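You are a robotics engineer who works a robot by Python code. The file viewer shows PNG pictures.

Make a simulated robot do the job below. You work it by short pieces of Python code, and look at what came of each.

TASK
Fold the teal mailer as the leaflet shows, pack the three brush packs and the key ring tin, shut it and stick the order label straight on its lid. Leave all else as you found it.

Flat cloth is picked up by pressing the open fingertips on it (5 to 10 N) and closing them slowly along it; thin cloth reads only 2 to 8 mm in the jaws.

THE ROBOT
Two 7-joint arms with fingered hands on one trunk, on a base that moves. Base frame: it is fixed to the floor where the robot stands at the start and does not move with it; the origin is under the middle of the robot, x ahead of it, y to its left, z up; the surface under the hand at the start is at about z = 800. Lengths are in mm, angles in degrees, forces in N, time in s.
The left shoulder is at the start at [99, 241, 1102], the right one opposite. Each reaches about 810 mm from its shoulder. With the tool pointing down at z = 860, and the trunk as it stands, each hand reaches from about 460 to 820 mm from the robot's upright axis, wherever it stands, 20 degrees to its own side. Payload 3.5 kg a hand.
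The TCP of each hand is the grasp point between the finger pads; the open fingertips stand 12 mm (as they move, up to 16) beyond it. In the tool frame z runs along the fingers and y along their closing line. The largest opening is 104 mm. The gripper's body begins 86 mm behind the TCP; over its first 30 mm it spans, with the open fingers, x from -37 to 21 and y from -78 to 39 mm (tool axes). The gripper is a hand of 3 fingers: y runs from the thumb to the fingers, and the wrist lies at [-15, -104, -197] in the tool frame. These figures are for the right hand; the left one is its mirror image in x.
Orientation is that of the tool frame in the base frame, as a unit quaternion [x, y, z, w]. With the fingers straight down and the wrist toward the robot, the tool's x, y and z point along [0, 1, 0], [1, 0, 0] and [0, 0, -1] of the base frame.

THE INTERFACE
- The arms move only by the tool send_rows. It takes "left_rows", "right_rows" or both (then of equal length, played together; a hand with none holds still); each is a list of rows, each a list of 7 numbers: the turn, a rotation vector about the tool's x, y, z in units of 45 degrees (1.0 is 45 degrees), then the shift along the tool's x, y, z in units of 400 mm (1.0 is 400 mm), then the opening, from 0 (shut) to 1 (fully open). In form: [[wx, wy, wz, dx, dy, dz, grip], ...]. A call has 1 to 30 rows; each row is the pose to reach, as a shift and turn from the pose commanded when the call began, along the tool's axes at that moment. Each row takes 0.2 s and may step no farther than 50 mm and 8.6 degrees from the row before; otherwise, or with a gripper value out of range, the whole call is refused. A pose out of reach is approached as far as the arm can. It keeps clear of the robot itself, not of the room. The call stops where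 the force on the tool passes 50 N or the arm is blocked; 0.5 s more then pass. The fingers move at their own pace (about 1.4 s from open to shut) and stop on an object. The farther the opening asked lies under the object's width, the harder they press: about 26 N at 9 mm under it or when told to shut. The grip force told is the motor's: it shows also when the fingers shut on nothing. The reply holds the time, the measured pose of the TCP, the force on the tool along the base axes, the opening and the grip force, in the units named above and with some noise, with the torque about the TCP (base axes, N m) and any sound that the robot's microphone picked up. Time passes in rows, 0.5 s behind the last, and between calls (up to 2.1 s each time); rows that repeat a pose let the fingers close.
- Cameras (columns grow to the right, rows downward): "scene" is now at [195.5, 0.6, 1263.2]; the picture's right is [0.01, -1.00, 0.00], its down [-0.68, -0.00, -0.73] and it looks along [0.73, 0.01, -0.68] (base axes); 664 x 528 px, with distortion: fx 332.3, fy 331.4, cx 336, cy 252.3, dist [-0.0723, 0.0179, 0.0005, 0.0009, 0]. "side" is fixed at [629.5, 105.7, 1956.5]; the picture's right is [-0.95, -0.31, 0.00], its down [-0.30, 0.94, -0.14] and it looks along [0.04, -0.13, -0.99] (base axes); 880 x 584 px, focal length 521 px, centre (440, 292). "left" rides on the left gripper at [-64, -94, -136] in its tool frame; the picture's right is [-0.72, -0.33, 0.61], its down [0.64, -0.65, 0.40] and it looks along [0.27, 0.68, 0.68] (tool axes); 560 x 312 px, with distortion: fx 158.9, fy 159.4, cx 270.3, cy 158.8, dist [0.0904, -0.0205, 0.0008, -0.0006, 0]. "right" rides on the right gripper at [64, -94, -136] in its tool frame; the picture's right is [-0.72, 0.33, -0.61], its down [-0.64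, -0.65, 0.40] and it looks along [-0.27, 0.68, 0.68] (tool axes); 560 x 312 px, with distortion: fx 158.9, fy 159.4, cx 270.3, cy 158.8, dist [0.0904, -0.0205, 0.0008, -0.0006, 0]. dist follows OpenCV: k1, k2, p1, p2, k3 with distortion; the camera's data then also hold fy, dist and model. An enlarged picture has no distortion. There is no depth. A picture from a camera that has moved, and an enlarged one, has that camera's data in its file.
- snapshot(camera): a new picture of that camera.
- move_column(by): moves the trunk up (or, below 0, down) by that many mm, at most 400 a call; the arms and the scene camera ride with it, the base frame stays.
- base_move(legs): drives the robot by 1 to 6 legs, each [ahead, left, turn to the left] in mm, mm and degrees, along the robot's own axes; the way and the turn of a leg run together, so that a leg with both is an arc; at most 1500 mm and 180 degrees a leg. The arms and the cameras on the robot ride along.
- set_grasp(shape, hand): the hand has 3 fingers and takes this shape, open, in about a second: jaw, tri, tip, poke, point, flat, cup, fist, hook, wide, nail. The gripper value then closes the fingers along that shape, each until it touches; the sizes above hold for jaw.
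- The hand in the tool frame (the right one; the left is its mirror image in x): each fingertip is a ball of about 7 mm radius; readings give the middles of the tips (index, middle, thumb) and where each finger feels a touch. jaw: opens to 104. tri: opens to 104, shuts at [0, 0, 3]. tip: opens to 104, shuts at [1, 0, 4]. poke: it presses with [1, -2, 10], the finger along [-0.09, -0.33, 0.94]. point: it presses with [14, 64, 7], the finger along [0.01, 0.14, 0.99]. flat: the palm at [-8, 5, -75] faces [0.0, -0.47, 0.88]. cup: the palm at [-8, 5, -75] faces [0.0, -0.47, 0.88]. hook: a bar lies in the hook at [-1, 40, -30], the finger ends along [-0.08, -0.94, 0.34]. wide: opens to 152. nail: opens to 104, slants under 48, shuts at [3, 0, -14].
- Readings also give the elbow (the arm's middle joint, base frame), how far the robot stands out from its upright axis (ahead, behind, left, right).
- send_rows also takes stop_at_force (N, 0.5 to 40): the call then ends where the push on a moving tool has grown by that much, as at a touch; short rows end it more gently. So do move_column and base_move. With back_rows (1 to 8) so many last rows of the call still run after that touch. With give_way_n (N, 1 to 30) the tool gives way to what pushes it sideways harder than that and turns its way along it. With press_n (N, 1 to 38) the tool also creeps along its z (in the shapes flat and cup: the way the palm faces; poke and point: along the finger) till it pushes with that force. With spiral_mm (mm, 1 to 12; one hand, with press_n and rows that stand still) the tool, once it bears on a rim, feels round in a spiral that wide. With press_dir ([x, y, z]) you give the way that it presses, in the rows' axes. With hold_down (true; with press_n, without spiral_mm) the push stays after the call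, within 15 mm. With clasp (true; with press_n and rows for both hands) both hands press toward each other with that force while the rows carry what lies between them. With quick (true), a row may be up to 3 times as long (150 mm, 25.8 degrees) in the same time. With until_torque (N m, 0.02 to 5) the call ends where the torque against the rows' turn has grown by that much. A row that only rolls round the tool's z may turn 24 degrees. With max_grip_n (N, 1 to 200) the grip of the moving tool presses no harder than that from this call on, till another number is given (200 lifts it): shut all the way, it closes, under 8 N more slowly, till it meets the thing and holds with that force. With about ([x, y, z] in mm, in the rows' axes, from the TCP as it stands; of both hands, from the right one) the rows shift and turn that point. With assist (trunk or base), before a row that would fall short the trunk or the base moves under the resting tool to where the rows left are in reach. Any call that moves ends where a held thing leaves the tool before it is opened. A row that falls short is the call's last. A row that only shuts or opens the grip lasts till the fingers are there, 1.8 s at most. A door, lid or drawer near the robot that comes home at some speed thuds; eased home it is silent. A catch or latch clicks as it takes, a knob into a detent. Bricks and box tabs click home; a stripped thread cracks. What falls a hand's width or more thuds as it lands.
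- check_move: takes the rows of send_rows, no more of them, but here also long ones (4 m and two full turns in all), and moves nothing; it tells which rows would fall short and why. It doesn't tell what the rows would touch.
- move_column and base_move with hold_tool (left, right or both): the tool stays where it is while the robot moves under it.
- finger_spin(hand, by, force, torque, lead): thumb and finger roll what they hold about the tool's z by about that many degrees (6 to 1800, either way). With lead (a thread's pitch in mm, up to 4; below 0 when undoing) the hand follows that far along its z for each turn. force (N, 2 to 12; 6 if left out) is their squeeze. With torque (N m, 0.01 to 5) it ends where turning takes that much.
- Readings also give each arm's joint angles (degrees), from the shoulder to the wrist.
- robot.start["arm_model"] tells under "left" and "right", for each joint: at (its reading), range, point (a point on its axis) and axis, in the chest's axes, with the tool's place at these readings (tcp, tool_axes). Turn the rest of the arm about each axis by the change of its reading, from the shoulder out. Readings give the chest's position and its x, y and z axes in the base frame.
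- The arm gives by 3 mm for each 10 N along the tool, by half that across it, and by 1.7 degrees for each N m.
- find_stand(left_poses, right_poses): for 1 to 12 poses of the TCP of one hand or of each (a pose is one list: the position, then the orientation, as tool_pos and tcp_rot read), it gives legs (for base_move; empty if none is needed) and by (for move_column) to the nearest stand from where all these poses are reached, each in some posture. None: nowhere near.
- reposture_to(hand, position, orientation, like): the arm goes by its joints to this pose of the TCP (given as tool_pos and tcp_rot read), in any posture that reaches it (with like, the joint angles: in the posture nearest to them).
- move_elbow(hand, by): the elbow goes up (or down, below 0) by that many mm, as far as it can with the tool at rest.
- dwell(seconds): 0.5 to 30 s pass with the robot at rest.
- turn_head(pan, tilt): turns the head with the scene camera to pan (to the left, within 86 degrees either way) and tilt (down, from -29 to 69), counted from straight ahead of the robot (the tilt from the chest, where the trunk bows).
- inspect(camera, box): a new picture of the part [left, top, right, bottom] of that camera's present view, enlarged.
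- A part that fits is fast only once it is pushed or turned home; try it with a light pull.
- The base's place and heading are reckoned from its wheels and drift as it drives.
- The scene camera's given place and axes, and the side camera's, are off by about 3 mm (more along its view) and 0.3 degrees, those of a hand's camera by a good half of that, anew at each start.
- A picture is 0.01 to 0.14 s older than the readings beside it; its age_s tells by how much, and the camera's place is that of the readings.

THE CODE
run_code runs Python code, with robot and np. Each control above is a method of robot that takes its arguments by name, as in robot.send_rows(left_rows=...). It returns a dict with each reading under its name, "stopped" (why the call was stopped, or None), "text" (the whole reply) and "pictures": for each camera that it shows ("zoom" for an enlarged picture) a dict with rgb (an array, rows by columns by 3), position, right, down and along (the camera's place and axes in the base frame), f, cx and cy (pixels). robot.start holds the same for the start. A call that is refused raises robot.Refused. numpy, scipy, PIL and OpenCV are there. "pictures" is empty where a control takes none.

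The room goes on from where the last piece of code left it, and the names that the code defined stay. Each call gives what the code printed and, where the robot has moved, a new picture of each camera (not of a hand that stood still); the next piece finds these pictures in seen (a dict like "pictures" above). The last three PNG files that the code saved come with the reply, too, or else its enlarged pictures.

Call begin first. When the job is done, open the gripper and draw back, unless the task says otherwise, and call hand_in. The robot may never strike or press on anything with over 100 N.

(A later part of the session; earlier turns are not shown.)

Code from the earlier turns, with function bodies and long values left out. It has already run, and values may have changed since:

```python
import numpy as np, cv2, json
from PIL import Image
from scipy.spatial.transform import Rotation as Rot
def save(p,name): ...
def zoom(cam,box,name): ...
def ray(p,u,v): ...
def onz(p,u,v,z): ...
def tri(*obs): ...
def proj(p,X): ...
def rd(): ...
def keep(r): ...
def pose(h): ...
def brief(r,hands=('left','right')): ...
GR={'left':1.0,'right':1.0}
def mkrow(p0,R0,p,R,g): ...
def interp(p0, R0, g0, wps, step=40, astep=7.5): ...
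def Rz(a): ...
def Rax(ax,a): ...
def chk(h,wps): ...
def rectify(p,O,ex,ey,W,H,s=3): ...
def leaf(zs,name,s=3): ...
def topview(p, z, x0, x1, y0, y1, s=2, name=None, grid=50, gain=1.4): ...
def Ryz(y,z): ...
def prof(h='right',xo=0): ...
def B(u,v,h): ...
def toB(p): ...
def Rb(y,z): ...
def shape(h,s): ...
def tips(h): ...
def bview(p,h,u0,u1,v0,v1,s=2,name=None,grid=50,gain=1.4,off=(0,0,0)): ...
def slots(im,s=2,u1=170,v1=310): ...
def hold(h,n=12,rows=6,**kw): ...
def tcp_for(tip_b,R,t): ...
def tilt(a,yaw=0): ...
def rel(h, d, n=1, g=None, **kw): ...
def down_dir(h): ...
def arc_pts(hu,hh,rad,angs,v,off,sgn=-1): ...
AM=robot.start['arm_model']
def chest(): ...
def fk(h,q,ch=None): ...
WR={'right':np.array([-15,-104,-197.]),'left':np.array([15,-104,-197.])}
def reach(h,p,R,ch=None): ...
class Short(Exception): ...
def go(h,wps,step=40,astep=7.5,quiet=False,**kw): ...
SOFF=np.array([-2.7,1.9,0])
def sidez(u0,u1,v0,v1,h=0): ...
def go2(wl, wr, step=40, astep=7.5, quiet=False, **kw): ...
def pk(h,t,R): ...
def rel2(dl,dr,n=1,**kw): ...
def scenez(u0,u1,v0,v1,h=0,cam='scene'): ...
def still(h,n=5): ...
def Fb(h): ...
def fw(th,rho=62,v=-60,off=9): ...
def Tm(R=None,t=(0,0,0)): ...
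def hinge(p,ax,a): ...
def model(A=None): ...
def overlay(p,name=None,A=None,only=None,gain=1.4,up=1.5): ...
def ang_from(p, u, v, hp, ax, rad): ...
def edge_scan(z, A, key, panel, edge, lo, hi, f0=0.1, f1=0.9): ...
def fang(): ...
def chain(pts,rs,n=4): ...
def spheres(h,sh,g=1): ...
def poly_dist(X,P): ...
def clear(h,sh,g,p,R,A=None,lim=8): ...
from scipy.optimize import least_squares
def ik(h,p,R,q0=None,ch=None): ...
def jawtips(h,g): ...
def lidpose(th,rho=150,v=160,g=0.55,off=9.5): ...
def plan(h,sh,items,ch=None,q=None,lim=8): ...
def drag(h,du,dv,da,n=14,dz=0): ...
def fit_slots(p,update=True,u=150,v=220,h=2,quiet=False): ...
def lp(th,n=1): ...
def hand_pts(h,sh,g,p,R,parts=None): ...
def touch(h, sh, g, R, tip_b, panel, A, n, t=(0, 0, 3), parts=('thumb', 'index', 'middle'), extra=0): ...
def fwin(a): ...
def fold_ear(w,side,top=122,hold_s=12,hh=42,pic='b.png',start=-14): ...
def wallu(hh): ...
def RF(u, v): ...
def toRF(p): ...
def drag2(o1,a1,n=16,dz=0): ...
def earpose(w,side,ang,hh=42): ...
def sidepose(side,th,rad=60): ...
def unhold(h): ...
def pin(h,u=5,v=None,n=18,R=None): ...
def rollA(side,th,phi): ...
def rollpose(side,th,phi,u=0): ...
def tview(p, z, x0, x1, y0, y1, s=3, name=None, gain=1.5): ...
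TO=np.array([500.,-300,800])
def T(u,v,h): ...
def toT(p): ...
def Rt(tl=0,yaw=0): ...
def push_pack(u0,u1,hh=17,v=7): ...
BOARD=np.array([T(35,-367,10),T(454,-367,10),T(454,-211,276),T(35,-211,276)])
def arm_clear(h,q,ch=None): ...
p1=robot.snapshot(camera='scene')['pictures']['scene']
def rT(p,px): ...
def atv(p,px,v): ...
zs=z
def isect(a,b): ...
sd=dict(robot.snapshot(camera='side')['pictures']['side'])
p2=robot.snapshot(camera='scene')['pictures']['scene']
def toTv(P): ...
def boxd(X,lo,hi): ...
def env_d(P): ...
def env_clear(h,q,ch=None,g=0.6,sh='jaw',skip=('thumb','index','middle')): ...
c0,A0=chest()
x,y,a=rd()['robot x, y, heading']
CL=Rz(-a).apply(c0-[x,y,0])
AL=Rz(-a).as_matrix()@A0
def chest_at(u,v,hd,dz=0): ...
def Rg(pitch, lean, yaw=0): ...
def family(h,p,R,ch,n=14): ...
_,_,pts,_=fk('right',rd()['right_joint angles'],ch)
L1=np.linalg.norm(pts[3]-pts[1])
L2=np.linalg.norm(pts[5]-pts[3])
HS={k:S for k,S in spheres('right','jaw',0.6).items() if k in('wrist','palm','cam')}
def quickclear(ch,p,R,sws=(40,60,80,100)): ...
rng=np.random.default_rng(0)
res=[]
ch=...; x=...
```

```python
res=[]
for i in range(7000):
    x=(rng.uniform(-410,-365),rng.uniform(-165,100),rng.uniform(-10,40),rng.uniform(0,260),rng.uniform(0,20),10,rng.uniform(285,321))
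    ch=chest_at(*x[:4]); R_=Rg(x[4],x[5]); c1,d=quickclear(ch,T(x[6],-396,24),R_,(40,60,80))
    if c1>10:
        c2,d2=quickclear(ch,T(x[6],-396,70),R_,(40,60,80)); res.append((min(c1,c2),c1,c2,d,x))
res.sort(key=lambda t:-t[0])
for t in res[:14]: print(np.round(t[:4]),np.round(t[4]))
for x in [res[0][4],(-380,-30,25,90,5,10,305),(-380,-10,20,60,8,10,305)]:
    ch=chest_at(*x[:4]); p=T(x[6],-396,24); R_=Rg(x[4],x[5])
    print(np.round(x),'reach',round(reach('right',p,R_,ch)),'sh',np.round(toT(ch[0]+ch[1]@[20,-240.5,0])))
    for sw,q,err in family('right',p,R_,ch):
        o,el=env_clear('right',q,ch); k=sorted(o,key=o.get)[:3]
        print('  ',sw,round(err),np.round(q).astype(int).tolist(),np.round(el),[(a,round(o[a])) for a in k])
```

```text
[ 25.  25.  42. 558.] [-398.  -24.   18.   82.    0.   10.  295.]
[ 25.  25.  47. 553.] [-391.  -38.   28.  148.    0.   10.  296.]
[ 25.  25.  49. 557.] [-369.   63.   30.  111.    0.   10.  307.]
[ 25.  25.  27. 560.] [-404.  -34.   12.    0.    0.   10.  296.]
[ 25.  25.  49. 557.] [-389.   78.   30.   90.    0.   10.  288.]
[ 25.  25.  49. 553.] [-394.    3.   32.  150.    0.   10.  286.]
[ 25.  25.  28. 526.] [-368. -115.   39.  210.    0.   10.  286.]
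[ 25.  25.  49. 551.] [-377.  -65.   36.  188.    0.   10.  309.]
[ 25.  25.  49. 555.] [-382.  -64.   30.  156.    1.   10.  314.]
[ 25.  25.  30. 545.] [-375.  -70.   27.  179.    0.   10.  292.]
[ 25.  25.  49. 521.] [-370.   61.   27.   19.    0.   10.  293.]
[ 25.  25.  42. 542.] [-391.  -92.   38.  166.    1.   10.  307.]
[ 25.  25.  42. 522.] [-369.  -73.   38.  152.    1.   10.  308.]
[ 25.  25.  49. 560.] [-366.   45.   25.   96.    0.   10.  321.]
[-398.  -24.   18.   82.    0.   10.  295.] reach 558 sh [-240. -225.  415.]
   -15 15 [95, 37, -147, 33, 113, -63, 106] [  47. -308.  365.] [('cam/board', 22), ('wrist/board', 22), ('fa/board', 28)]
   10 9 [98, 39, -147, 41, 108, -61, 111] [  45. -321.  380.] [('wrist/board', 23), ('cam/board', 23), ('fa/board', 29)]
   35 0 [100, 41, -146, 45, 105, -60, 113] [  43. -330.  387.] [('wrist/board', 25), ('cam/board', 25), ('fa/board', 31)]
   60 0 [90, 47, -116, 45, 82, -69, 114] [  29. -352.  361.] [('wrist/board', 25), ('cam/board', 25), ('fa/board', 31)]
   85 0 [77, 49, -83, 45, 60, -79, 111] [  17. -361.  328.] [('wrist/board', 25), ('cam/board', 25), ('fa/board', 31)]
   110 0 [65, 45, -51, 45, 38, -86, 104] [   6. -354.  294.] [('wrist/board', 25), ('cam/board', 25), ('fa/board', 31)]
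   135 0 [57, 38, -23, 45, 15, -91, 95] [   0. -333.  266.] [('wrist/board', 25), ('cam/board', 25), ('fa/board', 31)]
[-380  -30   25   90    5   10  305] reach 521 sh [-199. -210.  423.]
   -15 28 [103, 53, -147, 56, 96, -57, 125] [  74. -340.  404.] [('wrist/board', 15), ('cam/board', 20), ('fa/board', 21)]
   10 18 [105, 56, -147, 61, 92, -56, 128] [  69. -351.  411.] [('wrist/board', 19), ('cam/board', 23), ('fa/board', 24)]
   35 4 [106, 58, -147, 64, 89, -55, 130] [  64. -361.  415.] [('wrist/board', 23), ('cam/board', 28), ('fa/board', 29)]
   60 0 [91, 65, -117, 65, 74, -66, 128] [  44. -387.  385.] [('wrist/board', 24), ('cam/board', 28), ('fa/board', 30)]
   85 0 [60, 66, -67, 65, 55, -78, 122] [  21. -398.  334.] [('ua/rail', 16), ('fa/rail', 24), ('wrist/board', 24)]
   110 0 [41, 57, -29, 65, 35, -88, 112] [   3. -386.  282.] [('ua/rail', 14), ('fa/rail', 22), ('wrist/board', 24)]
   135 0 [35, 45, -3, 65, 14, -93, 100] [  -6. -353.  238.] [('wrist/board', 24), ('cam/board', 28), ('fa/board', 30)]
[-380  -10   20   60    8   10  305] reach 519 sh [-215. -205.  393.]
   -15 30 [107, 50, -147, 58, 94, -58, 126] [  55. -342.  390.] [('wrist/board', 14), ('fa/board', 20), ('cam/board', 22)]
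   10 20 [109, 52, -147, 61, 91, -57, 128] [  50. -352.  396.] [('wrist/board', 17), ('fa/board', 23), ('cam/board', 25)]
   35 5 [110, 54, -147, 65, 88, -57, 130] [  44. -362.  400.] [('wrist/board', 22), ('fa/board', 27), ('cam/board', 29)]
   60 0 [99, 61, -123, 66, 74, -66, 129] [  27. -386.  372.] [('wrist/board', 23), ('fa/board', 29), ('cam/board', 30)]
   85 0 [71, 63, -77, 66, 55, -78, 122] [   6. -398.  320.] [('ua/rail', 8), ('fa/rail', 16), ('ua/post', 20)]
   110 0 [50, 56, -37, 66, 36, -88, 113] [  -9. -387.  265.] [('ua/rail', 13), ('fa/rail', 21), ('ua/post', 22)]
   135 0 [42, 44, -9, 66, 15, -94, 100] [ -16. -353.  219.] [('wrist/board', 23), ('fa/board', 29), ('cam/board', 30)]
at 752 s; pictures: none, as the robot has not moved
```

```python
chS=chest_at(-375,45,25,80)
def trace(h,wps,ch,q,g=0.5,n=3):
    p0,R0=wps[0][:2]
    for w_ in wps:
        for t in np.linspace(0,1,n+1)[1:] if w_ is not wps[0] else [1]:
            p=p0+(w_[0]-p0)*t; R_=Rot.from_rotvec((w_[1]*R0.inv()).as_rotvec()*t)*R0
            q,e=ik(h,p,R_,q,ch); o,el=env_clear(h,q,ch,g,skip=()); k=sorted(o,key=o.get)[:3]
            print(np.round(toT(p)),'d',round(reach(h,p,R_,ch)),'e',round(e),np.round(q).astype(int).tolist(),np.round(el),[(a,round(o[a])) for a in k])
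        p0,R0=w_[:2]
    return q
wp=[(T(160,-37,320),Rt(20,-30)),(T(240,-200,330),Rg(15,0,15)),(T(290,-320,300),Rg(10,5)),(T(310,-365,150),Rg(0,10)),(T(315,-390,60),Rg(0,10)),(T(315,-396,25),Rg(0,10))]
trace('right',wp,chS,np.array([124,32,-121,100,44,-74,111.]))
```

```text
[160. -37. 320.] d 269 e 0 [150, 39, -130, 137, 75, -105, 138] [  39. -220.  587.] [('middle/board', 146), ('index/board', 161), ('ua/rail', 180)]
[187. -91. 323.] d 287 e 0 [151, 53, -131, 133, 73, -108, 138] [  32. -281.  553.] [('middle/board', 91), ('index/board', 103), ('ua/rail', 120)]
[ 213. -146.  327.] d 318 e 0 [151, 64, -129, 126, 71, -111, 136] [  18. -326.  516.] [('middle/board', 47), ('index/board', 56), ('ua/rail', 83)]
[ 240. -200.  330.] d 359 e 0 [149, 73, -125, 115, 70, -112, 135] [   4. -353.  486.] [('middle/board', 42), ('index/board', 45), ('thumb/board', 57)]
[ 257. -240.  320.] d 387 e 0 [146, 76, -123, 108, 67, -112, 130] [  -2. -363.  469.] [('thumb/board', 32), ('ua/post', 47), ('fa/post', 55)]
[ 273. -280.  310.] d 419 e 0 [142, 78, -120, 100, 65, -111, 125] [  -4. -367.  459.] [('thumb/board', 39), ('ua/post', 42), ('fa/post', 50)]
[ 290. -320.  300.] d 454 e 0 [138, 78, -118, 89, 64, -108, 121] [  -1. -365.  455.] [('ua/post', 44), ('fa/post', 52), ('thumb/board', 67)]
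[ 297. -335.  250.] d 470 e 0 [126, 79, -112, 84, 65, -102, 118] [   2. -365.  439.] [('ua/post', 46), ('fa/post', 54), ('thumb/board', 55)]
[ 303. -350.  200.] d 491 e 0 [113, 78, -106, 77, 66, -95, 114] [  10. -359.  425.] [('thumb/board', 44), ('middle/rail', 50), ('ua/post', 55)]
[ 310. -365.  150.] d 517 e 0 [101, 74, -101, 66, 69, -89, 109] [  23. -346.  408.] [('thumb/board', 32), ('middle/rail', 42), ('index/rail', 43)]
[ 312. -373.  120.] d 525 e 0 [93, 73, -96, 63, 68, -84, 108] [  26. -343.  394.] [('thumb/board', 24), ('palm/rail', 42), ('middle/rail', 43)]
[ 313. -382.   90.] d 535 e 0 [86, 71, -92, 58, 68, -80, 107] [  30. -336.  380.] [('thumb/board', 16), ('cam/board', 46), ('wrist/board', 47)]
[ 315. -390.   60.] d 546 e 0 [79, 69, -88, 52, 68, -76, 106] [  35. -327.  363.] [('thumb/board', 8), ('middle/table', 33), ('index/table', 33)]
[ 315. -392.   48.] d 550 e 0 [76, 68, -86, 50, 67, -75, 105] [  37. -323.  355.] [('thumb/board', 4), ('middle/table', 21), ('index/table', 22)]
[ 315. -394.   37.] d 554 e 0 [74, 66, -84, 48, 67, -73, 104] [  38. -319.  348.] [('thumb/board', 0), ('middle/table', 10), ('index/table', 10)]
[ 315. -396.   25.] d 558 e 0 [71, 65, -82, 45, 67, -72, 103] [  40. -314.  340.] [('thumb/board', -5), ('index/table', 1), ('middle/table', 1)]
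at 752 s; pictures: none, as the robot has not moved
```

```python
r=keep(robot.move_column(by=300)); print(r['chest position'],r['chest axes'],r['stopped'])
w_=(RF(520,-260)+[0,0,400],Rt(5,-50),0.5); q,e=ik('right',w_[0],w_[1]); print(np.round(q),e,reach('right',w_[0],w_[1]),toT(w_[0]))
assert e<2
go('right',[w_]); print(toT(rd()['right_elbow']))
x,y,a=rd()['robot x, y, heading']; c1,A1=chest(); print(Rz(-a).apply(c1-[x,y,0]),CL)
chH=chest_at(-375,45,25,300)
p_=T(-375,45,400)+Rz(32.2).apply([520,-260,0])
trace('right',[(p_,Rt(5,-25)),(T(290,-170,400),Rg(0,5,20)),(T(315,-355,370),Rg(0,10))],chH,np.array(rd()['right_joint angles']))
```

```text
[-90.8, -110.2, 1437.1] [[0.9924, 0.1219, -0.0155], [-0.1219, 0.9925, 0.0], [0.0153, 0.0019, 0.9999]] None
[  35.  -10.   -3.  102.  -42. -104.   34.] 0.011971109179895521 412.1378483403157 [-49.6   0.5 400. ]
t=758.5 stop=None
 right p=[ 451.2 -308.  1200.1] F=[ 0.9 -0.9 -0.3] w=50.3 gf=0.1 y=[0.73, -0.68, 0.09] z=[0.06, -0.06, -1.0] j=[40, 11, -22, 101, -18, -115, 55]
  right joints allow a turn about the tool's z of: [60.0, -190.0]
[-336.7  -25.2  419.8]
[   6.7    0.5 1437.4] [  68.9    0.8 1136.7]
[206.  29. 400.] d 351 e 0 [37, -14, -3, 117, -48, -108, 26] [-86.  -5. 382.] [('ua/board', 198), ('fa/board', 206), ('middle/board', 238)]
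[234. -37. 400.] d 369 e 0 [42, -14, 10, 113, -52, -107, 27] [-60.   1. 397.] [('middle/board', 177), ('index/board', 188), ('ua/board', 199)]
[ 262. -104.  400.] d 399 e 0 [51, -13, 25, 105, -59, -104, 30] [-24.   4. 424.] [('middle/board', 129), ('index/board', 136), ('thumb/board', 171)]
[ 290. -170.  400.] d 443 e 0 [64, -10, 42, 93, -68, -98, 34] [ 21.   2. 469.] [('middle/board', 107), ('index/board', 108), ('thumb/board', 133)]
[ 298. -232.  390.] d 460 e 0 [71, -6, 55, 87, -73, -90, 34] [ 47. -14. 495.] [('thumb/board', 105), ('index/board', 107), ('middle/board', 109)]
[ 307. -293.  380.] d 486 e 0 [80, 0, 70, 79, -82, -81, 36] [ 76. -40. 535.] [('thumb/board', 107), ('index/board', 138), ('middle/board', 139)]
[ 315. -355.  370.] d 519 e 0 [87, 11, 80, 66, -90, -75, 42] [ 99. -92. 566.] [('middle/rail', 94), ('index/rail', 95), ('palm/rail', 115)]
at 759 s; pictures: scene, right, left, side
```

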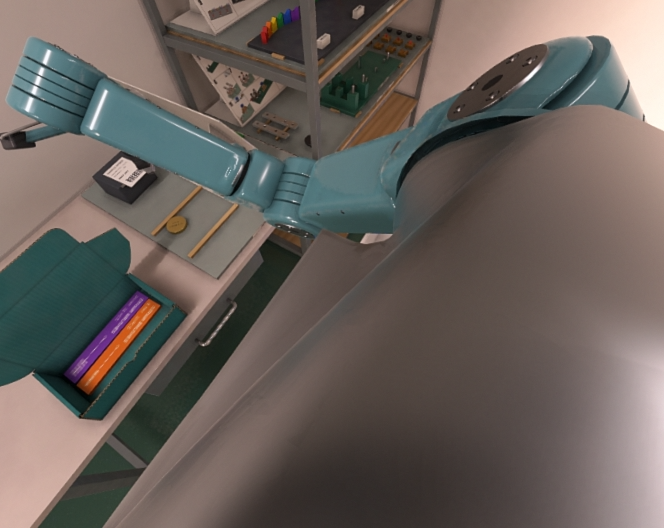

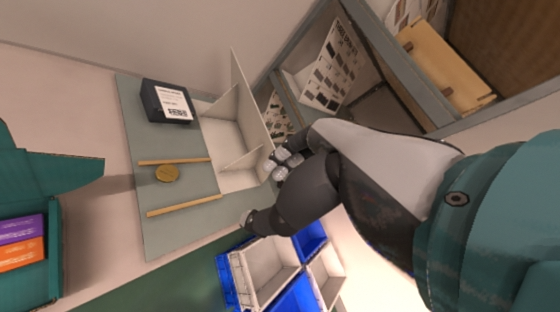

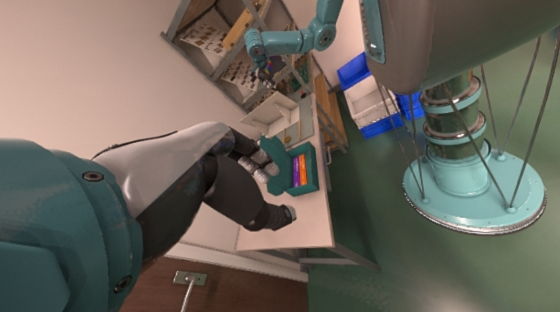

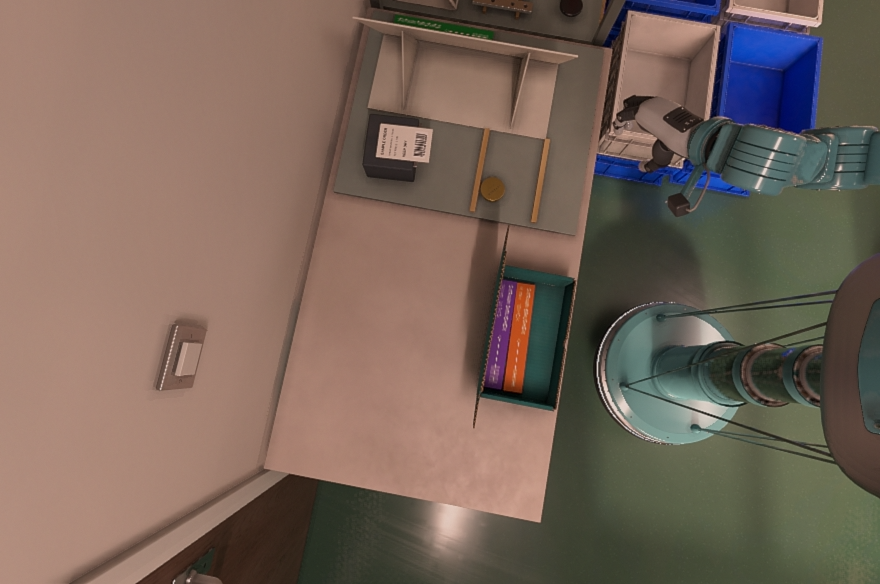

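```python
r=keep(robot.move_elbow(hand='right',by=330)); brief(r,('right',)); print(toT(r['right_elbow']))
CH={}
def recch():
    x,y,a=rd()['robot x, y, heading']; c1,A1=chest(); cl=Rz(-a).apply(c1-[x,y,0]); al=Rz(-a).as_matrix()@A1
    CH[round(cl[2])]=(cl,al); print(np.round(cl,1),round(np.degrees(np.arcsin(al[0,2])),2),np.round(toT(pose('right')[0])),np.round(toT(pose('left')[0])))
CH[1137]=(CL.copy(),AL.copy()); recch()
for d in (-100,-60,-60):
    r=keep(robot.move_column(by=d)); recch()
brief(r)
```

```text
t=759.0 stop=None
 right p=[ 451.2 -306.7 1199.8] F=[ 0.4  0.  -0.8] w=50.3 gf=0.1 y=[0.73, -0.68, 0.09] z=[0.06, -0.06, -1.0] j=[40, 11, -22, 101, -18, -115, 55]
  right hand out of reach, approached as far as the arm can: row 1
[-337.   -21.2  422.8]
[   6.6    0.8 1437.4] 0.88 [-49.  -1. 400.] [-278.  730.  550.]
[  17.9    0.8 1338. ] 2.63 [-50.  -1. 301.] [-279.  729.  451.]
[  27.5    1.1 1278.4] 4.37 [-50.  -0. 241.] [-278.  730.  393.]
[  42.9    0.8 1217.9] 6.74 [-50.  -0. 181.] [-279.  730.  331.]
t=763.5 stop=None
 left p=[ 131.2  389.4 1131.4] F=[0.4 0.6 0.2] w=41.1 gf=0.0 y=[0.51, -0.84, 0.18] z=[0.09, -0.15, -0.98] j=[-6, 66, 59, 101, -60, 113, 132]
 right p=[ 450.3 -306.7  980.9] F=[-0.1  0.9 -0.9] w=50.3 gf=0.1 y=[0.73, -0.68, 0.09] z=[0.06, -0.06, -1.0] j=[37, 0, -12, 111, -34, -114, 40]
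at 764 s; pictures: scene, right, left, side
```

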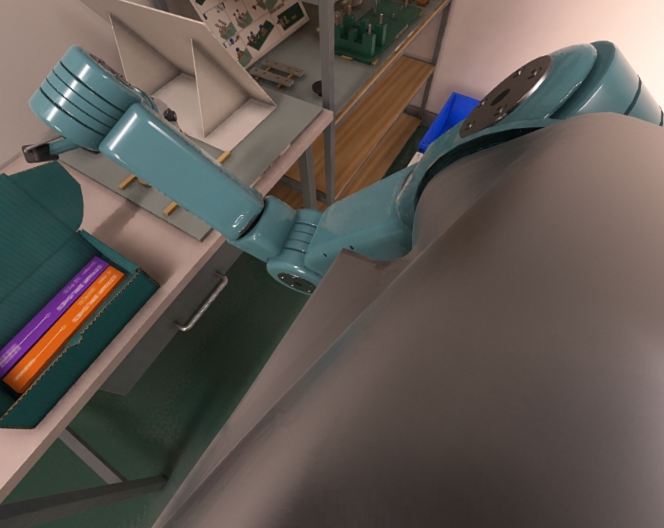

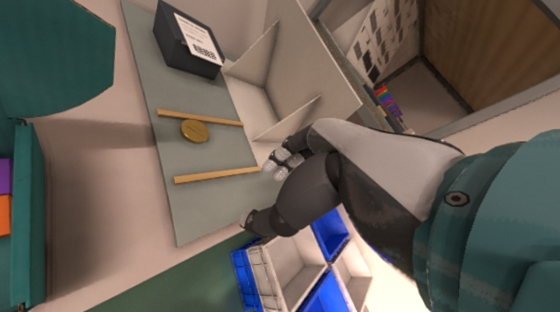

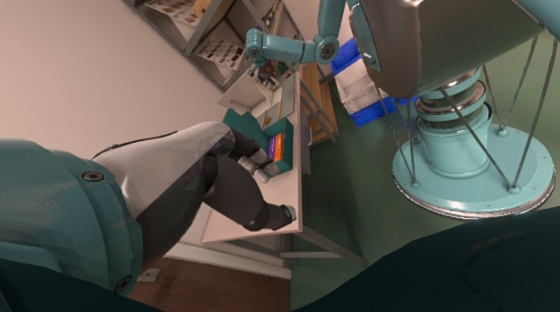

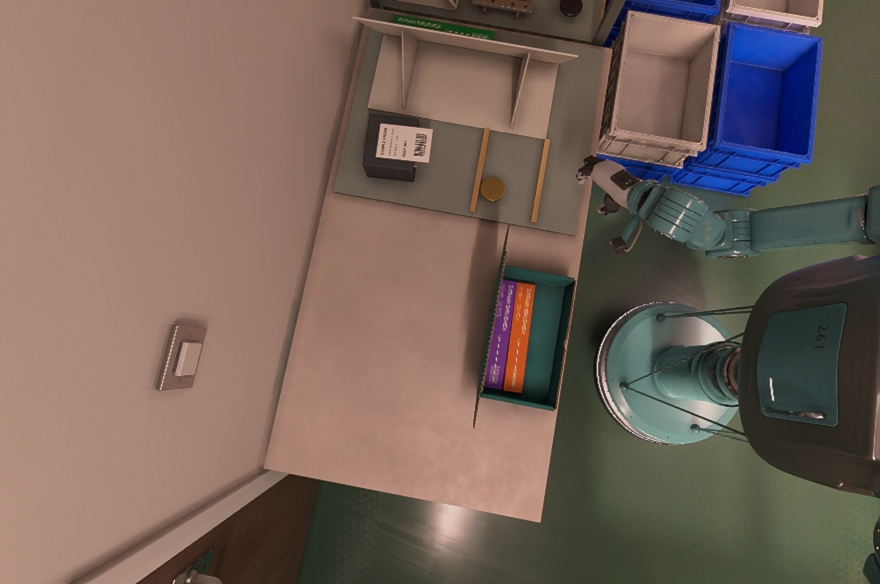

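```python
def chest_at(u,v,hd,z):
    ks=sorted(CH); cl=np.array([np.interp(z,ks,[CH[k][0][i] for k in ks]) for i in range(3)])
    th=np.interp(z,ks,[np.arcsin(CH[k][1][0,2]) for k in ks]); al=Rot.from_rotvec([0,th,0]).as_matrix()
    b=T(u,v,-800); R_=Rz(7.2+hd); return (b+R_.apply(cl),R_.as_matrix()@al)
r=keep(robot.move_column(by=130,hold_tool='right')); brief(r,('right',))
r=keep(robot.move_elbow(hand='right',by=330)); brief(r,('right',)); print(toT(r['right_elbow']))
res=[]
for i in range(5000):
    x=(rng.uniform(-370,-340),rng.uniform(-100,120),rng.uniform(0,35),rng.uniform(1137,1300),0,10,rng.uniform(305,321))
    ch=chest_at(*x[:4]); R_=Rg(x[4],x[5]); c1,d=quickclear(ch,T(x[6],-396,24),R_,(40,60,80,100))
    if c1>20 and d<553:
        c2,d2=quickclear(ch,T(x[6],-362,150),R_,(40,60,80,100)); res.append((c2,c1,c2,d,x))
res.sort(key=lambda t:-t[0])
for t in res[:12]: print(np.round(t[:4]),np.round(t[4]))
```

```text
t=766.0 stop=None
 right p=[ 450.  -308.2  979.2] F=[ 0.3  0.2 -0.1] w=50.3 gf=0.0 y=[0.73, -0.68, 0.08] z=[0.06, -0.06, -1.0] j=[24, 0, -12, 94, -32, -92, 54]
t=768.5 stop=None
 right p=[ 450.8 -306.3  981.7] F=[ 0.  -1.  -0.3] w=50.3 gf=0.1 y=[0.73, -0.68, 0.09] z=[0.07, -0.06, -1.0] j=[85, 34, -114, 94, 43, -84, 126]
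  right hand out of reach, approached as far as the arm can: row 1
[-272.6 -123.   502.4]
[ 50.  25.  50. 538.] [-342.   35.   24. 1214.    0.   10.  307.]
[ 50.  25.  50. 552.] [-352.   20.   19. 1204.    0.   10.  310.]
[ 50.  23.  50. 552.] [-351.   91.   14. 1145.    0.   10.  305.]
[ 50.  25.  50. 550.] [-353.   15.   19. 1202.    0.   10.  312.]
[ 50.  23.  50. 553.] [-344.   66.   34. 1235.    0.   10.  317.]
[ 50.  25.  50. 547.] [-351.   19.   27. 1227.    0.   10.  314.]
[ 50.  25.  50. 550.] [-357.   19.   30. 1233.    0.   10.  314.]
[ 50.  25.  50. 540.] [-361.   44.   25. 1187.    0.   10.  307.]
[ 50.  25.  50. 547.] [-356.   27.   31. 1226.    0.   10.  315.]
[ 50.  25.  50. 526.] [-344.   40.   30. 1185.    0.   10.  319.]
[ 50.  25.  50. 533.] [-353.   19.   32. 1213.    0.   10.  316.]
[ 50.  25.  50. 539.] [-348.   49.   30. 1211.    0.   10.  312.]
at 769 s; pictures: scene, left, side
```

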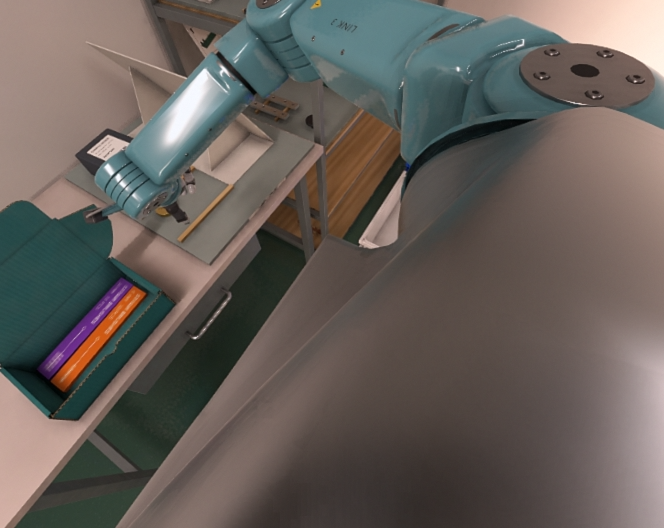

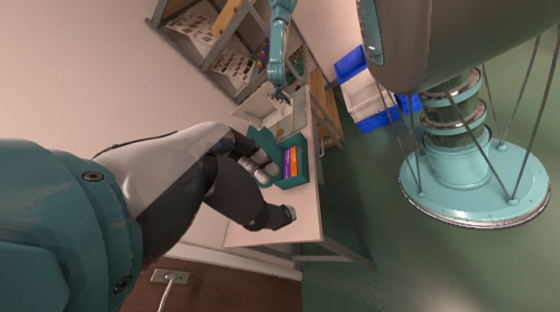

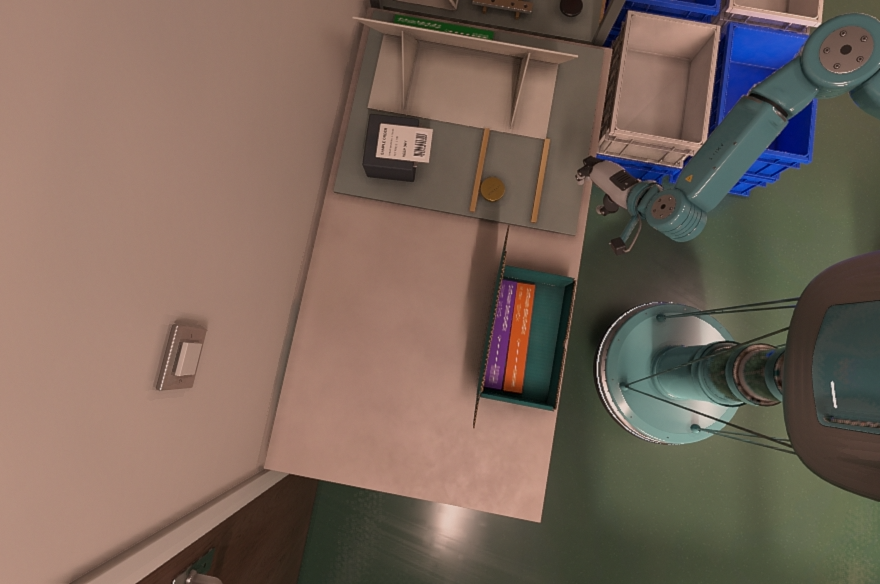

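```python
r=keep(robot.move_column(by=85))
p_,R_=pose('right'); go('right',[(np.array([p_[0],p_[1],1180]),R_,0.5)]); print(toT(rd()['right_elbow']))
def drive_to(u,v,hd,first='turn',**kw):
    x,y,a=rd()['robot x, y, heading']; d=(T(u,v,0)-[x,y,800]); da=7.2+hd-a
    if first=='turn': l=Rz(-(a+da)).apply(d); legs=[[0,0,da],[l[0],l[1],0]]
    else: l=Rz(-a).apply(d); legs=[[l[0],l[1],0],[0,0,da]]
    legs=[[float(t) for t in g] for g in legs if np.linalg.norm(g[:2])>3 or abs(g[2])>0.7]
    r=keep(robot.base_move(legs=legs,**kw)); x,y,a=r['robot x, y, heading']
    print('base',np.round(toT([x,y,800])),round(a-7.2,1),r['stopped'],'R',np.round(toT(pose('right')[0])),'L',np.round(toT(pose('left')[0]))); return r
drive_to(-350,35,27)
r=keep(robot.turn_head(pan=-55,tilt=45))
trace('right',[pose('right'),(T(300,-170,385),Rg(0,5,20)),(T(315,-355,375),Rg(0,10))],chest(),np.array(rd()['right_joint angles']))
```

```text
t=771.2 stop=None
 right p=[ 452.6 -309.1 1183.1] F=[ 0.  -0.2  1. ] w=50.3 gf=0.1 y=[0.73, -0.68, 0.09] z=[0.06, -0.06, -1.0] j=[57, 34, -56, 101, 20, -113, 89]
  right joints allow a turn about the tool's z of: [100.0, -190.0]
[-315.2 -125.2  502.1]
base [-344.   29.    0.] 25.8 None R [237.  22. 384.] L [-292.  577.  545.]
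[237.  21. 383.] d 414 e 0 [74, 39, -79, 101, 37, -106, 104] [  76. -219.  566.] [('ua/rail', 181), ('fa/rail', 189), ('ua/post', 196)]
[258. -43. 384.] d 426 e 0 [98, 44, -110, 98, 59, -93, 122] [  79. -243.  652.] [('ua/rail', 161), ('middle/board', 163), ('fa/rail', 169)]
[ 279. -106.  384.] d 448 e 0 [100, 49, -112, 91, 65, -93, 124] [  71. -270.  656.] [('middle/board', 115), ('index/board', 122), ('ua/rail', 136)]
[ 300. -170.  385.] d 481 e 0 [100, 53, -112, 80, 71, -94, 124] [  65. -288.  654.] [('middle/board', 92), ('index/board', 93), ('ua/rail', 118)]
[ 305. -232.  382.] d 489 e 0 [98, 60, -110, 77, 70, -93, 121] [  51. -319.  647.] [('ua/rail', 85), ('fa/rail', 93), ('thumb/board', 97)]
[ 310. -293.  378.] d 506 e 0 [96, 65, -107, 71, 70, -92, 117] [  38. -341.  639.] [('ua/rail', 63), ('fa/rail', 71), ('ua/post', 85)]
[ 315. -355.  375.] d 530 e 0 [93, 67, -103, 61, 71, -90, 112] [  31. -351.  632.] [('ua/rail', 51), ('fa/rail', 59), ('ua/post', 73)]
at 776 s; pictures: scene, right, left, side
```

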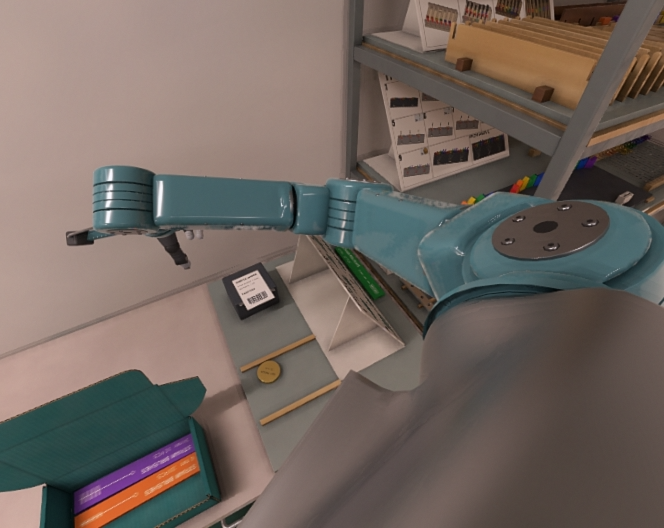

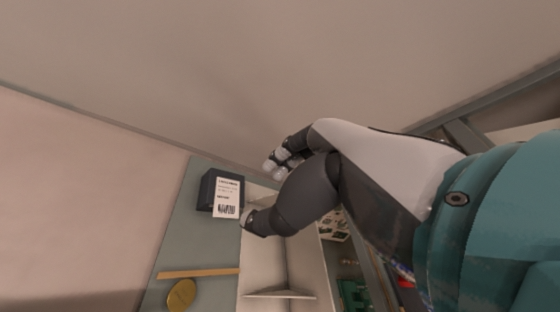

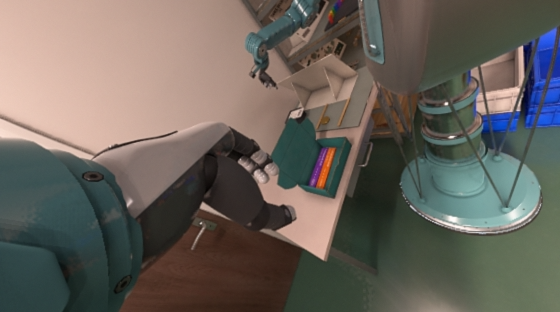

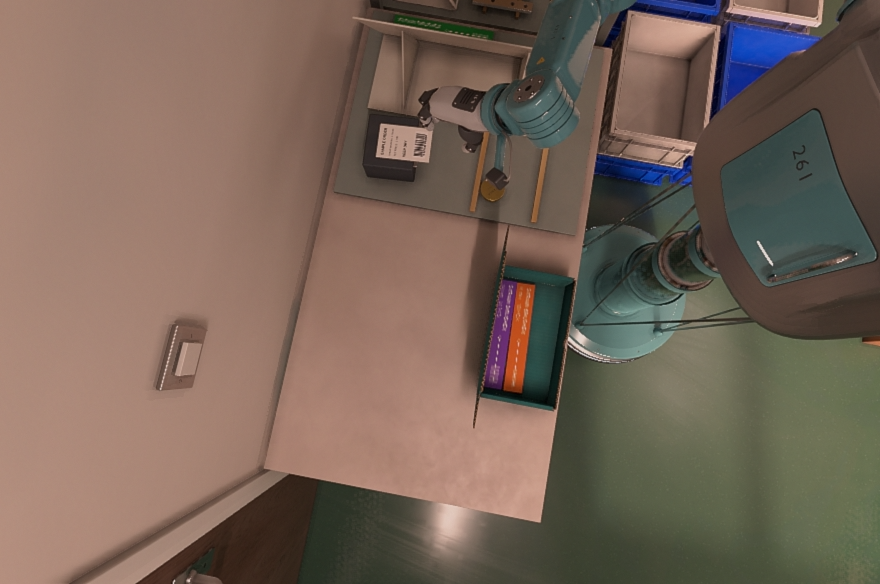

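```python
pz=robot.inspect(camera='scene',box=[200,215,440,445])['pictures']['zoom']
a=tview(pz,24,0,500,-450,60,1.6)
z=robot.inspect(camera='side',box=[340,0,620,240])['pictures']['zoom']; z=dict(z); z['position']=np.array(z['position'])-SOFF
b=tview(z,24,0,500,-450,60,1.6)
Image.fromarray(np.hstack([a,b])).save('a.png')
```

```text
at 776 s; pictures: a.png
```

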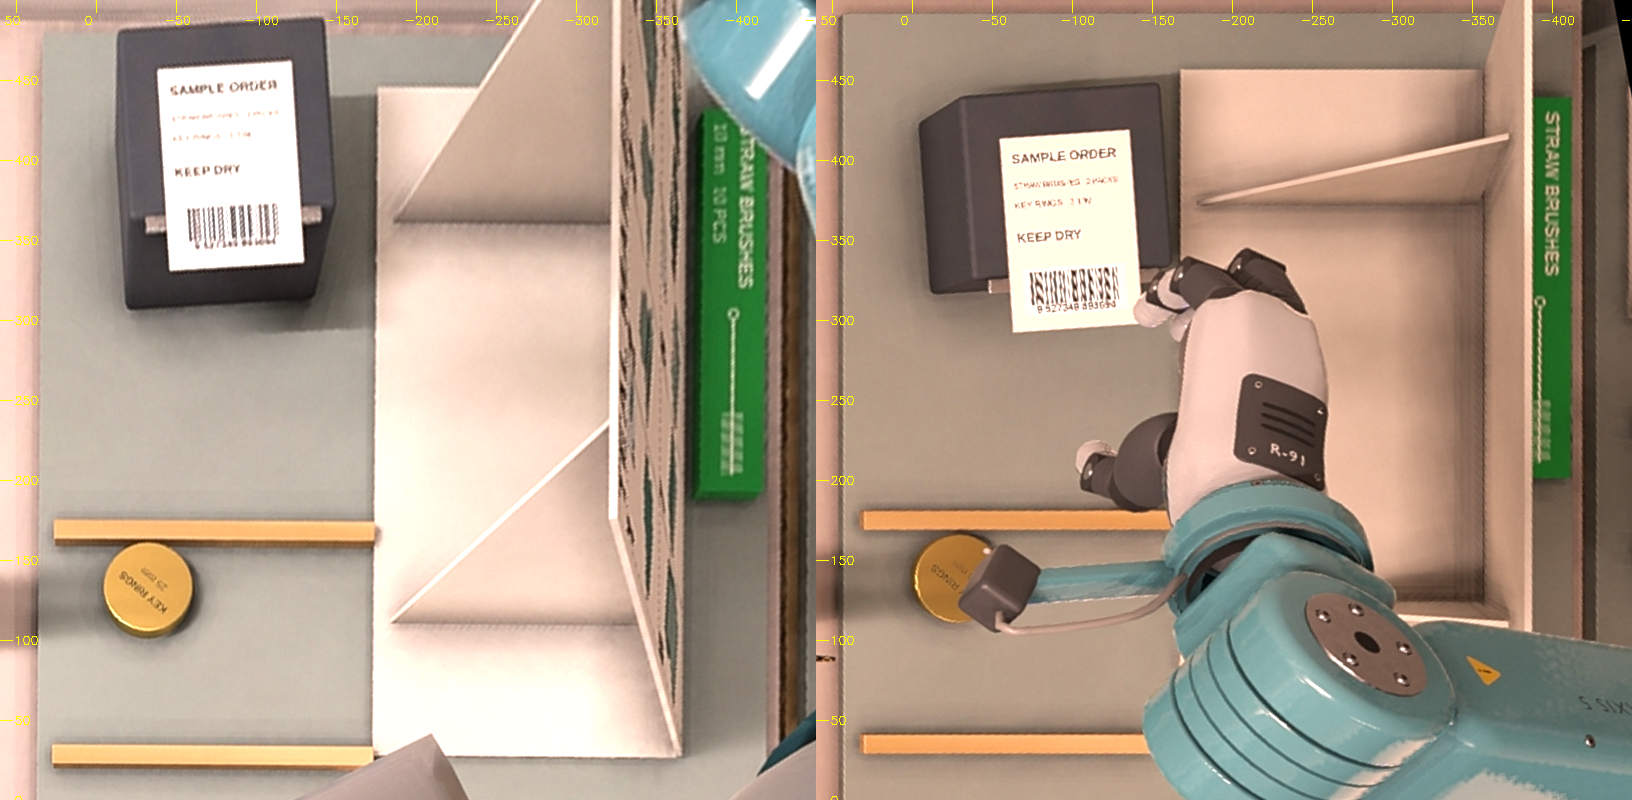

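```python
def status(h='right',g=None):
    o,el=env_clear(h,np.array(rd()[h+'_joint angles']),None,GR[h] if g is None else g,skip=()); k=sorted(o,key=o.get)[:4]
    print('TCP',np.round(toT(pose(h)[0]),1),'el',np.round(el),'j',np.round(rd()[h+'_joint angles']).astype(int).tolist(),'F',np.round(Rz(-7.2).apply(rd()[h+'_wrist_force']),1),[(a,round(o[a])) for a in k])
go('right',[(T(300,-170,385),Rg(0,5,20),0.5)],quiet=True,step=30); status()
go('right',[(T(312,-280,378),Rg(0,8,5),0.5)],quiet=True,step=30); status()
o,_=env_clear('right',np.array(rd()['right_joint angles']));
if min(o.values())>40:
    go('right',[(T(316,-352,375),Rg(0,10),0.5)],quiet=True,step=20); status()
```

```text
TCP [ 299.8 -170.1  386.1] el [  53. -281.  543.] j [61, 49, -49, 80, 37, -115, 108] F [-0.4 -0.  -0.4] [('middle/board', 94), ('index/board', 95), ('ua/rail', 120), ('thumb/board', 122)]
TCP [ 312.1 -278.2  374.8] el [  38. -319.  551.] j [57, 56, -43, 70, 39, -110, 107] F [0.3 0.5 0.3] [('ua/rail', 82), ('fa/rail', 90), ('thumb/board', 98), ('ua/post', 104)]
TCP [ 313.3 -353.2  378. ] el [  28. -342.  565.] j [58, 62, -42, 61, 42, -105, 102] F [ 0.5 -0.2 -0.4] [('ua/rail', 58), ('fa/rail', 66), ('ua/post', 79), ('fa/post', 87)]
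at 781 s; pictures: scene, right, side
```

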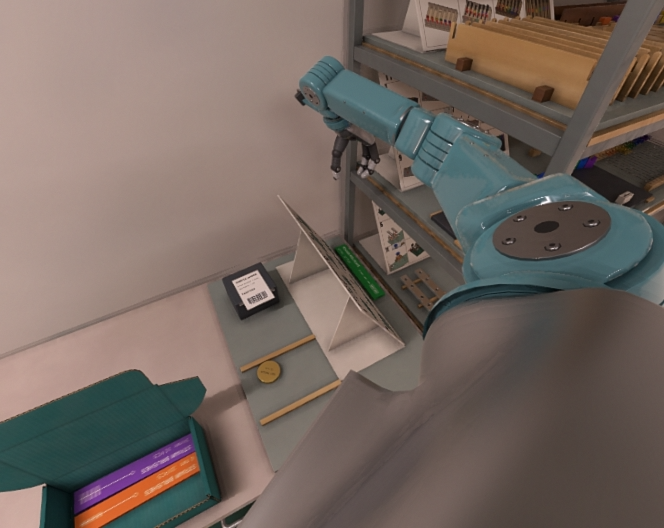

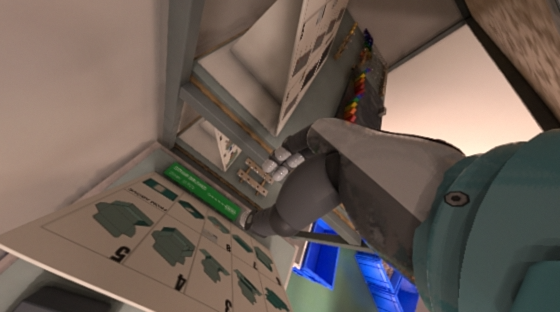

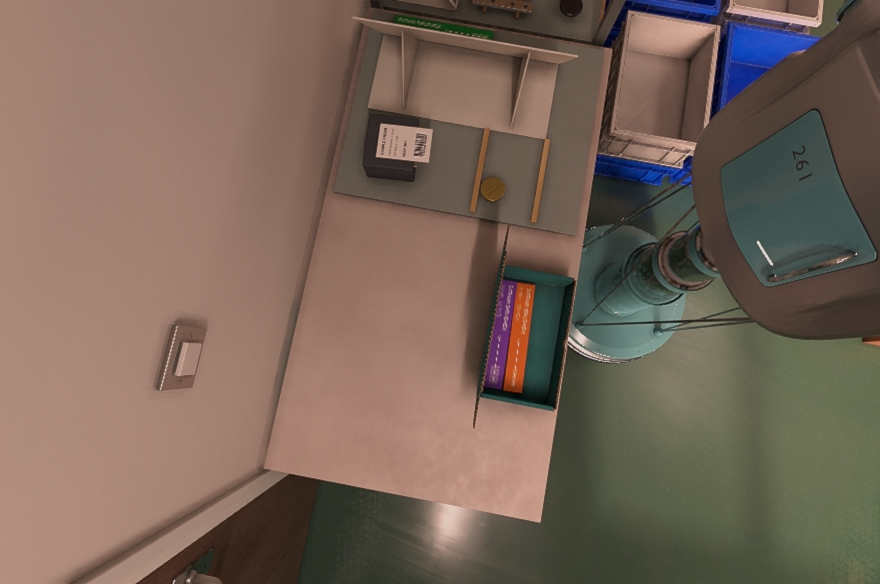

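```python
for d in (-90,-70,-65):
    r=keep(robot.move_column(by=d,stop_at_force=8)); status(); print(r['stopped'],r['chest position'])
    if r['stopped']: break
def handz(h,pts,m=15):
    sd=robot.snapshot(camera=h)['pictures'][h]; c=proj(sd,pts); H,W=sd['rgb'].shape[:2]
    lo=np.maximum(c.min(0)-m,0);hi=np.minimum(c.max(0)+m,[W,H])
    return robot.inspect(camera=h,box=[int(lo[0]),int(lo[1]),int(hi[0]),int(hi[1])])['pictures']['zoom']
hz=handz('right',[T(u,v,20) for u in (190,450) for v in (-350,-430)])
save(hz,'a.png'); tview(hz,24,170,470,-460,-320,3,'b.png')
```

```text
TCP [ 315.3 -353.5  287.4] el [  32. -321.  433.] j [47, 54, -14, 64, 21, -112, 93] F [-0.5 -0.1  0. ] [('middle/rail', 50), ('index/rail', 62), ('thumb/board', 92), ('palm/rail', 95)]
None [167.6, -305.2, 1344.4]
TCP [ 315.8 -353.9  217.9] el [  38. -297.  334.] j [44, 47, 3, 68, 6, -115, 84] F [-0.1 -0.3  0.3] [('ua/board', 41), ('middle/rail', 46), ('fa/board', 49), ('index/rail', 54)]
None [177.2, -298.1, 1274.6]
TCP [ 315.5 -354.1  151.6] el [  38. -326.  281.] j [42, 55, -4, 73, 21, -115, 92] F [-0.1  0.8  1.2] [('thumb/board', 22), ('ua/board', 31), ('fa/board', 47), ('cam/board', 53)]
None [192.2, -288.8, 1209.6]
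at 797 s; pictures: scene, right, left, side, a.png, b.png
```

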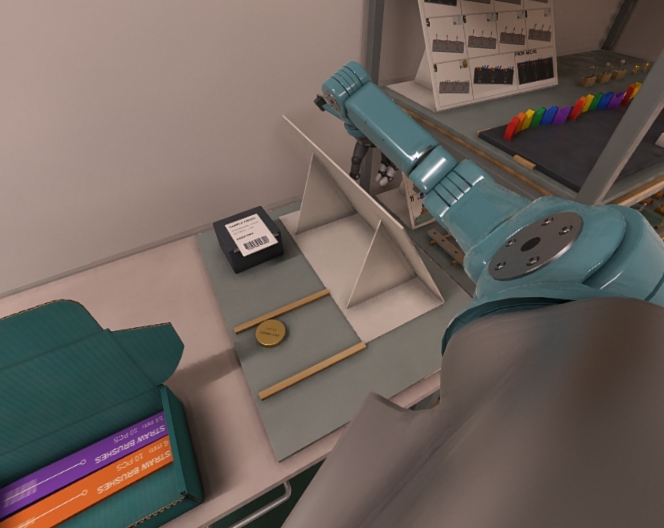

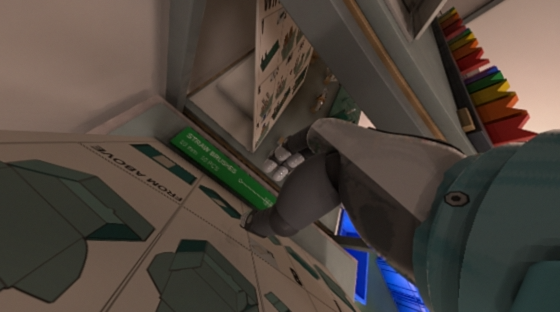

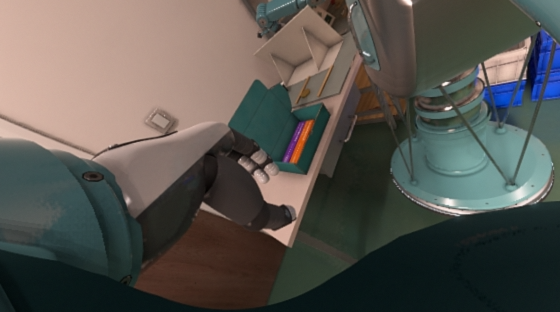

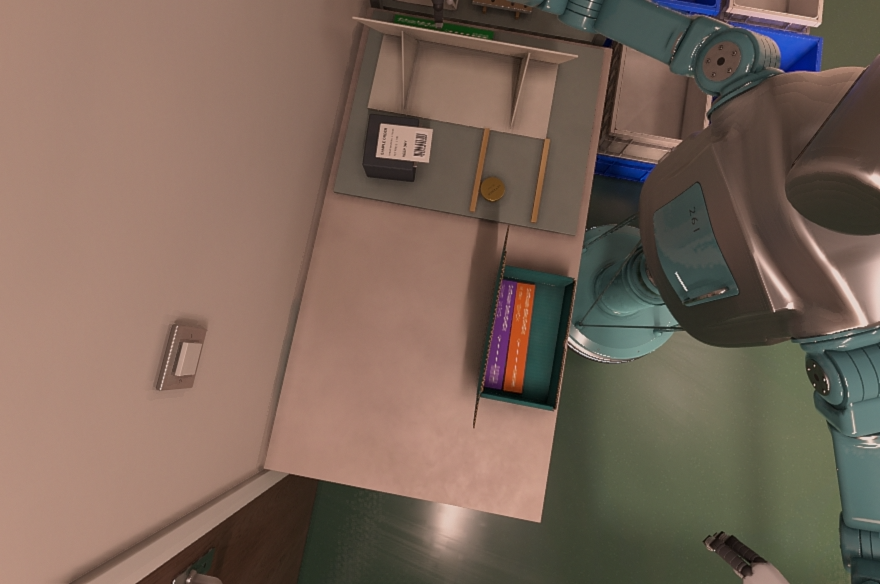

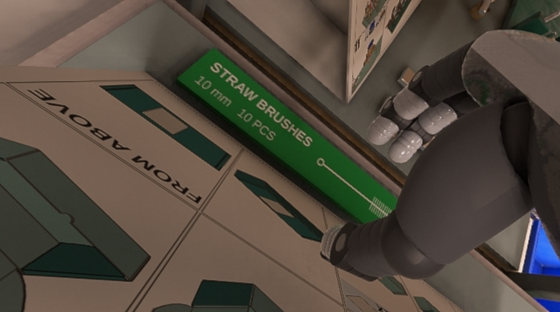

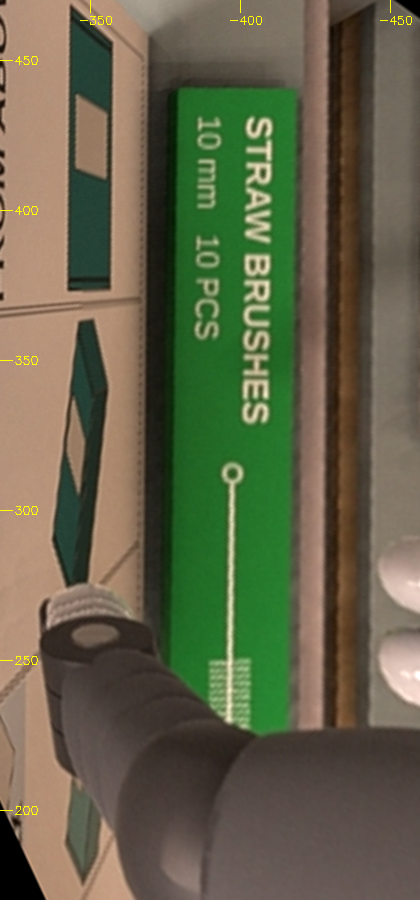

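```python
RG=Rg(0,9.5,-0.5)
go('right',[(T(319,-368,122),RG,0.5,3)],quiet=True,stop_at_force=6); status()
r=keep(robot.move_elbow(hand='right',by=110)); status(); print([l for l in r['text'].split('\n') if 'reach' in l])
o,_=env_clear('right',np.array(rd()['right_joint angles']))
if min(o.values())>28:
    go('right',[(T(320,-380,90),RG,0.5,3)],quiet=True,stop_at_force=6); status()
```

```text
TCP [ 319.3 -367.5  124.9] el [  33. -326.  274.] j [39, 55, -4, 70, 20, -110, 92] F [-0.1  0.5  0.1] [('thumb/board', 19), ('ua/board', 30), ('fa/board', 43), ('wrist/board', 48)]
TCP [ 319.1 -367.   123.1] el [  37. -367.  379.] j [81, 75, -83, 70, 63, -92, 113] F [-0.2  0.6 -0.3] [('thumb/board', 19), ('index/rail', 47), ('middle/rail', 48), ('wrist/board', 48)]
[]
TCP [ 319.4 -378.7   90.1] el [  39. -364.  368.] j [77, 74, -83, 66, 64, -86, 113] F [ 0.6 -0.4 -0.6] [('thumb/board', 14), ('wrist/board', 42), ('cam/board', 43), ('fa/board', 48)]
at 803 s; pictures: scene, right, side
```

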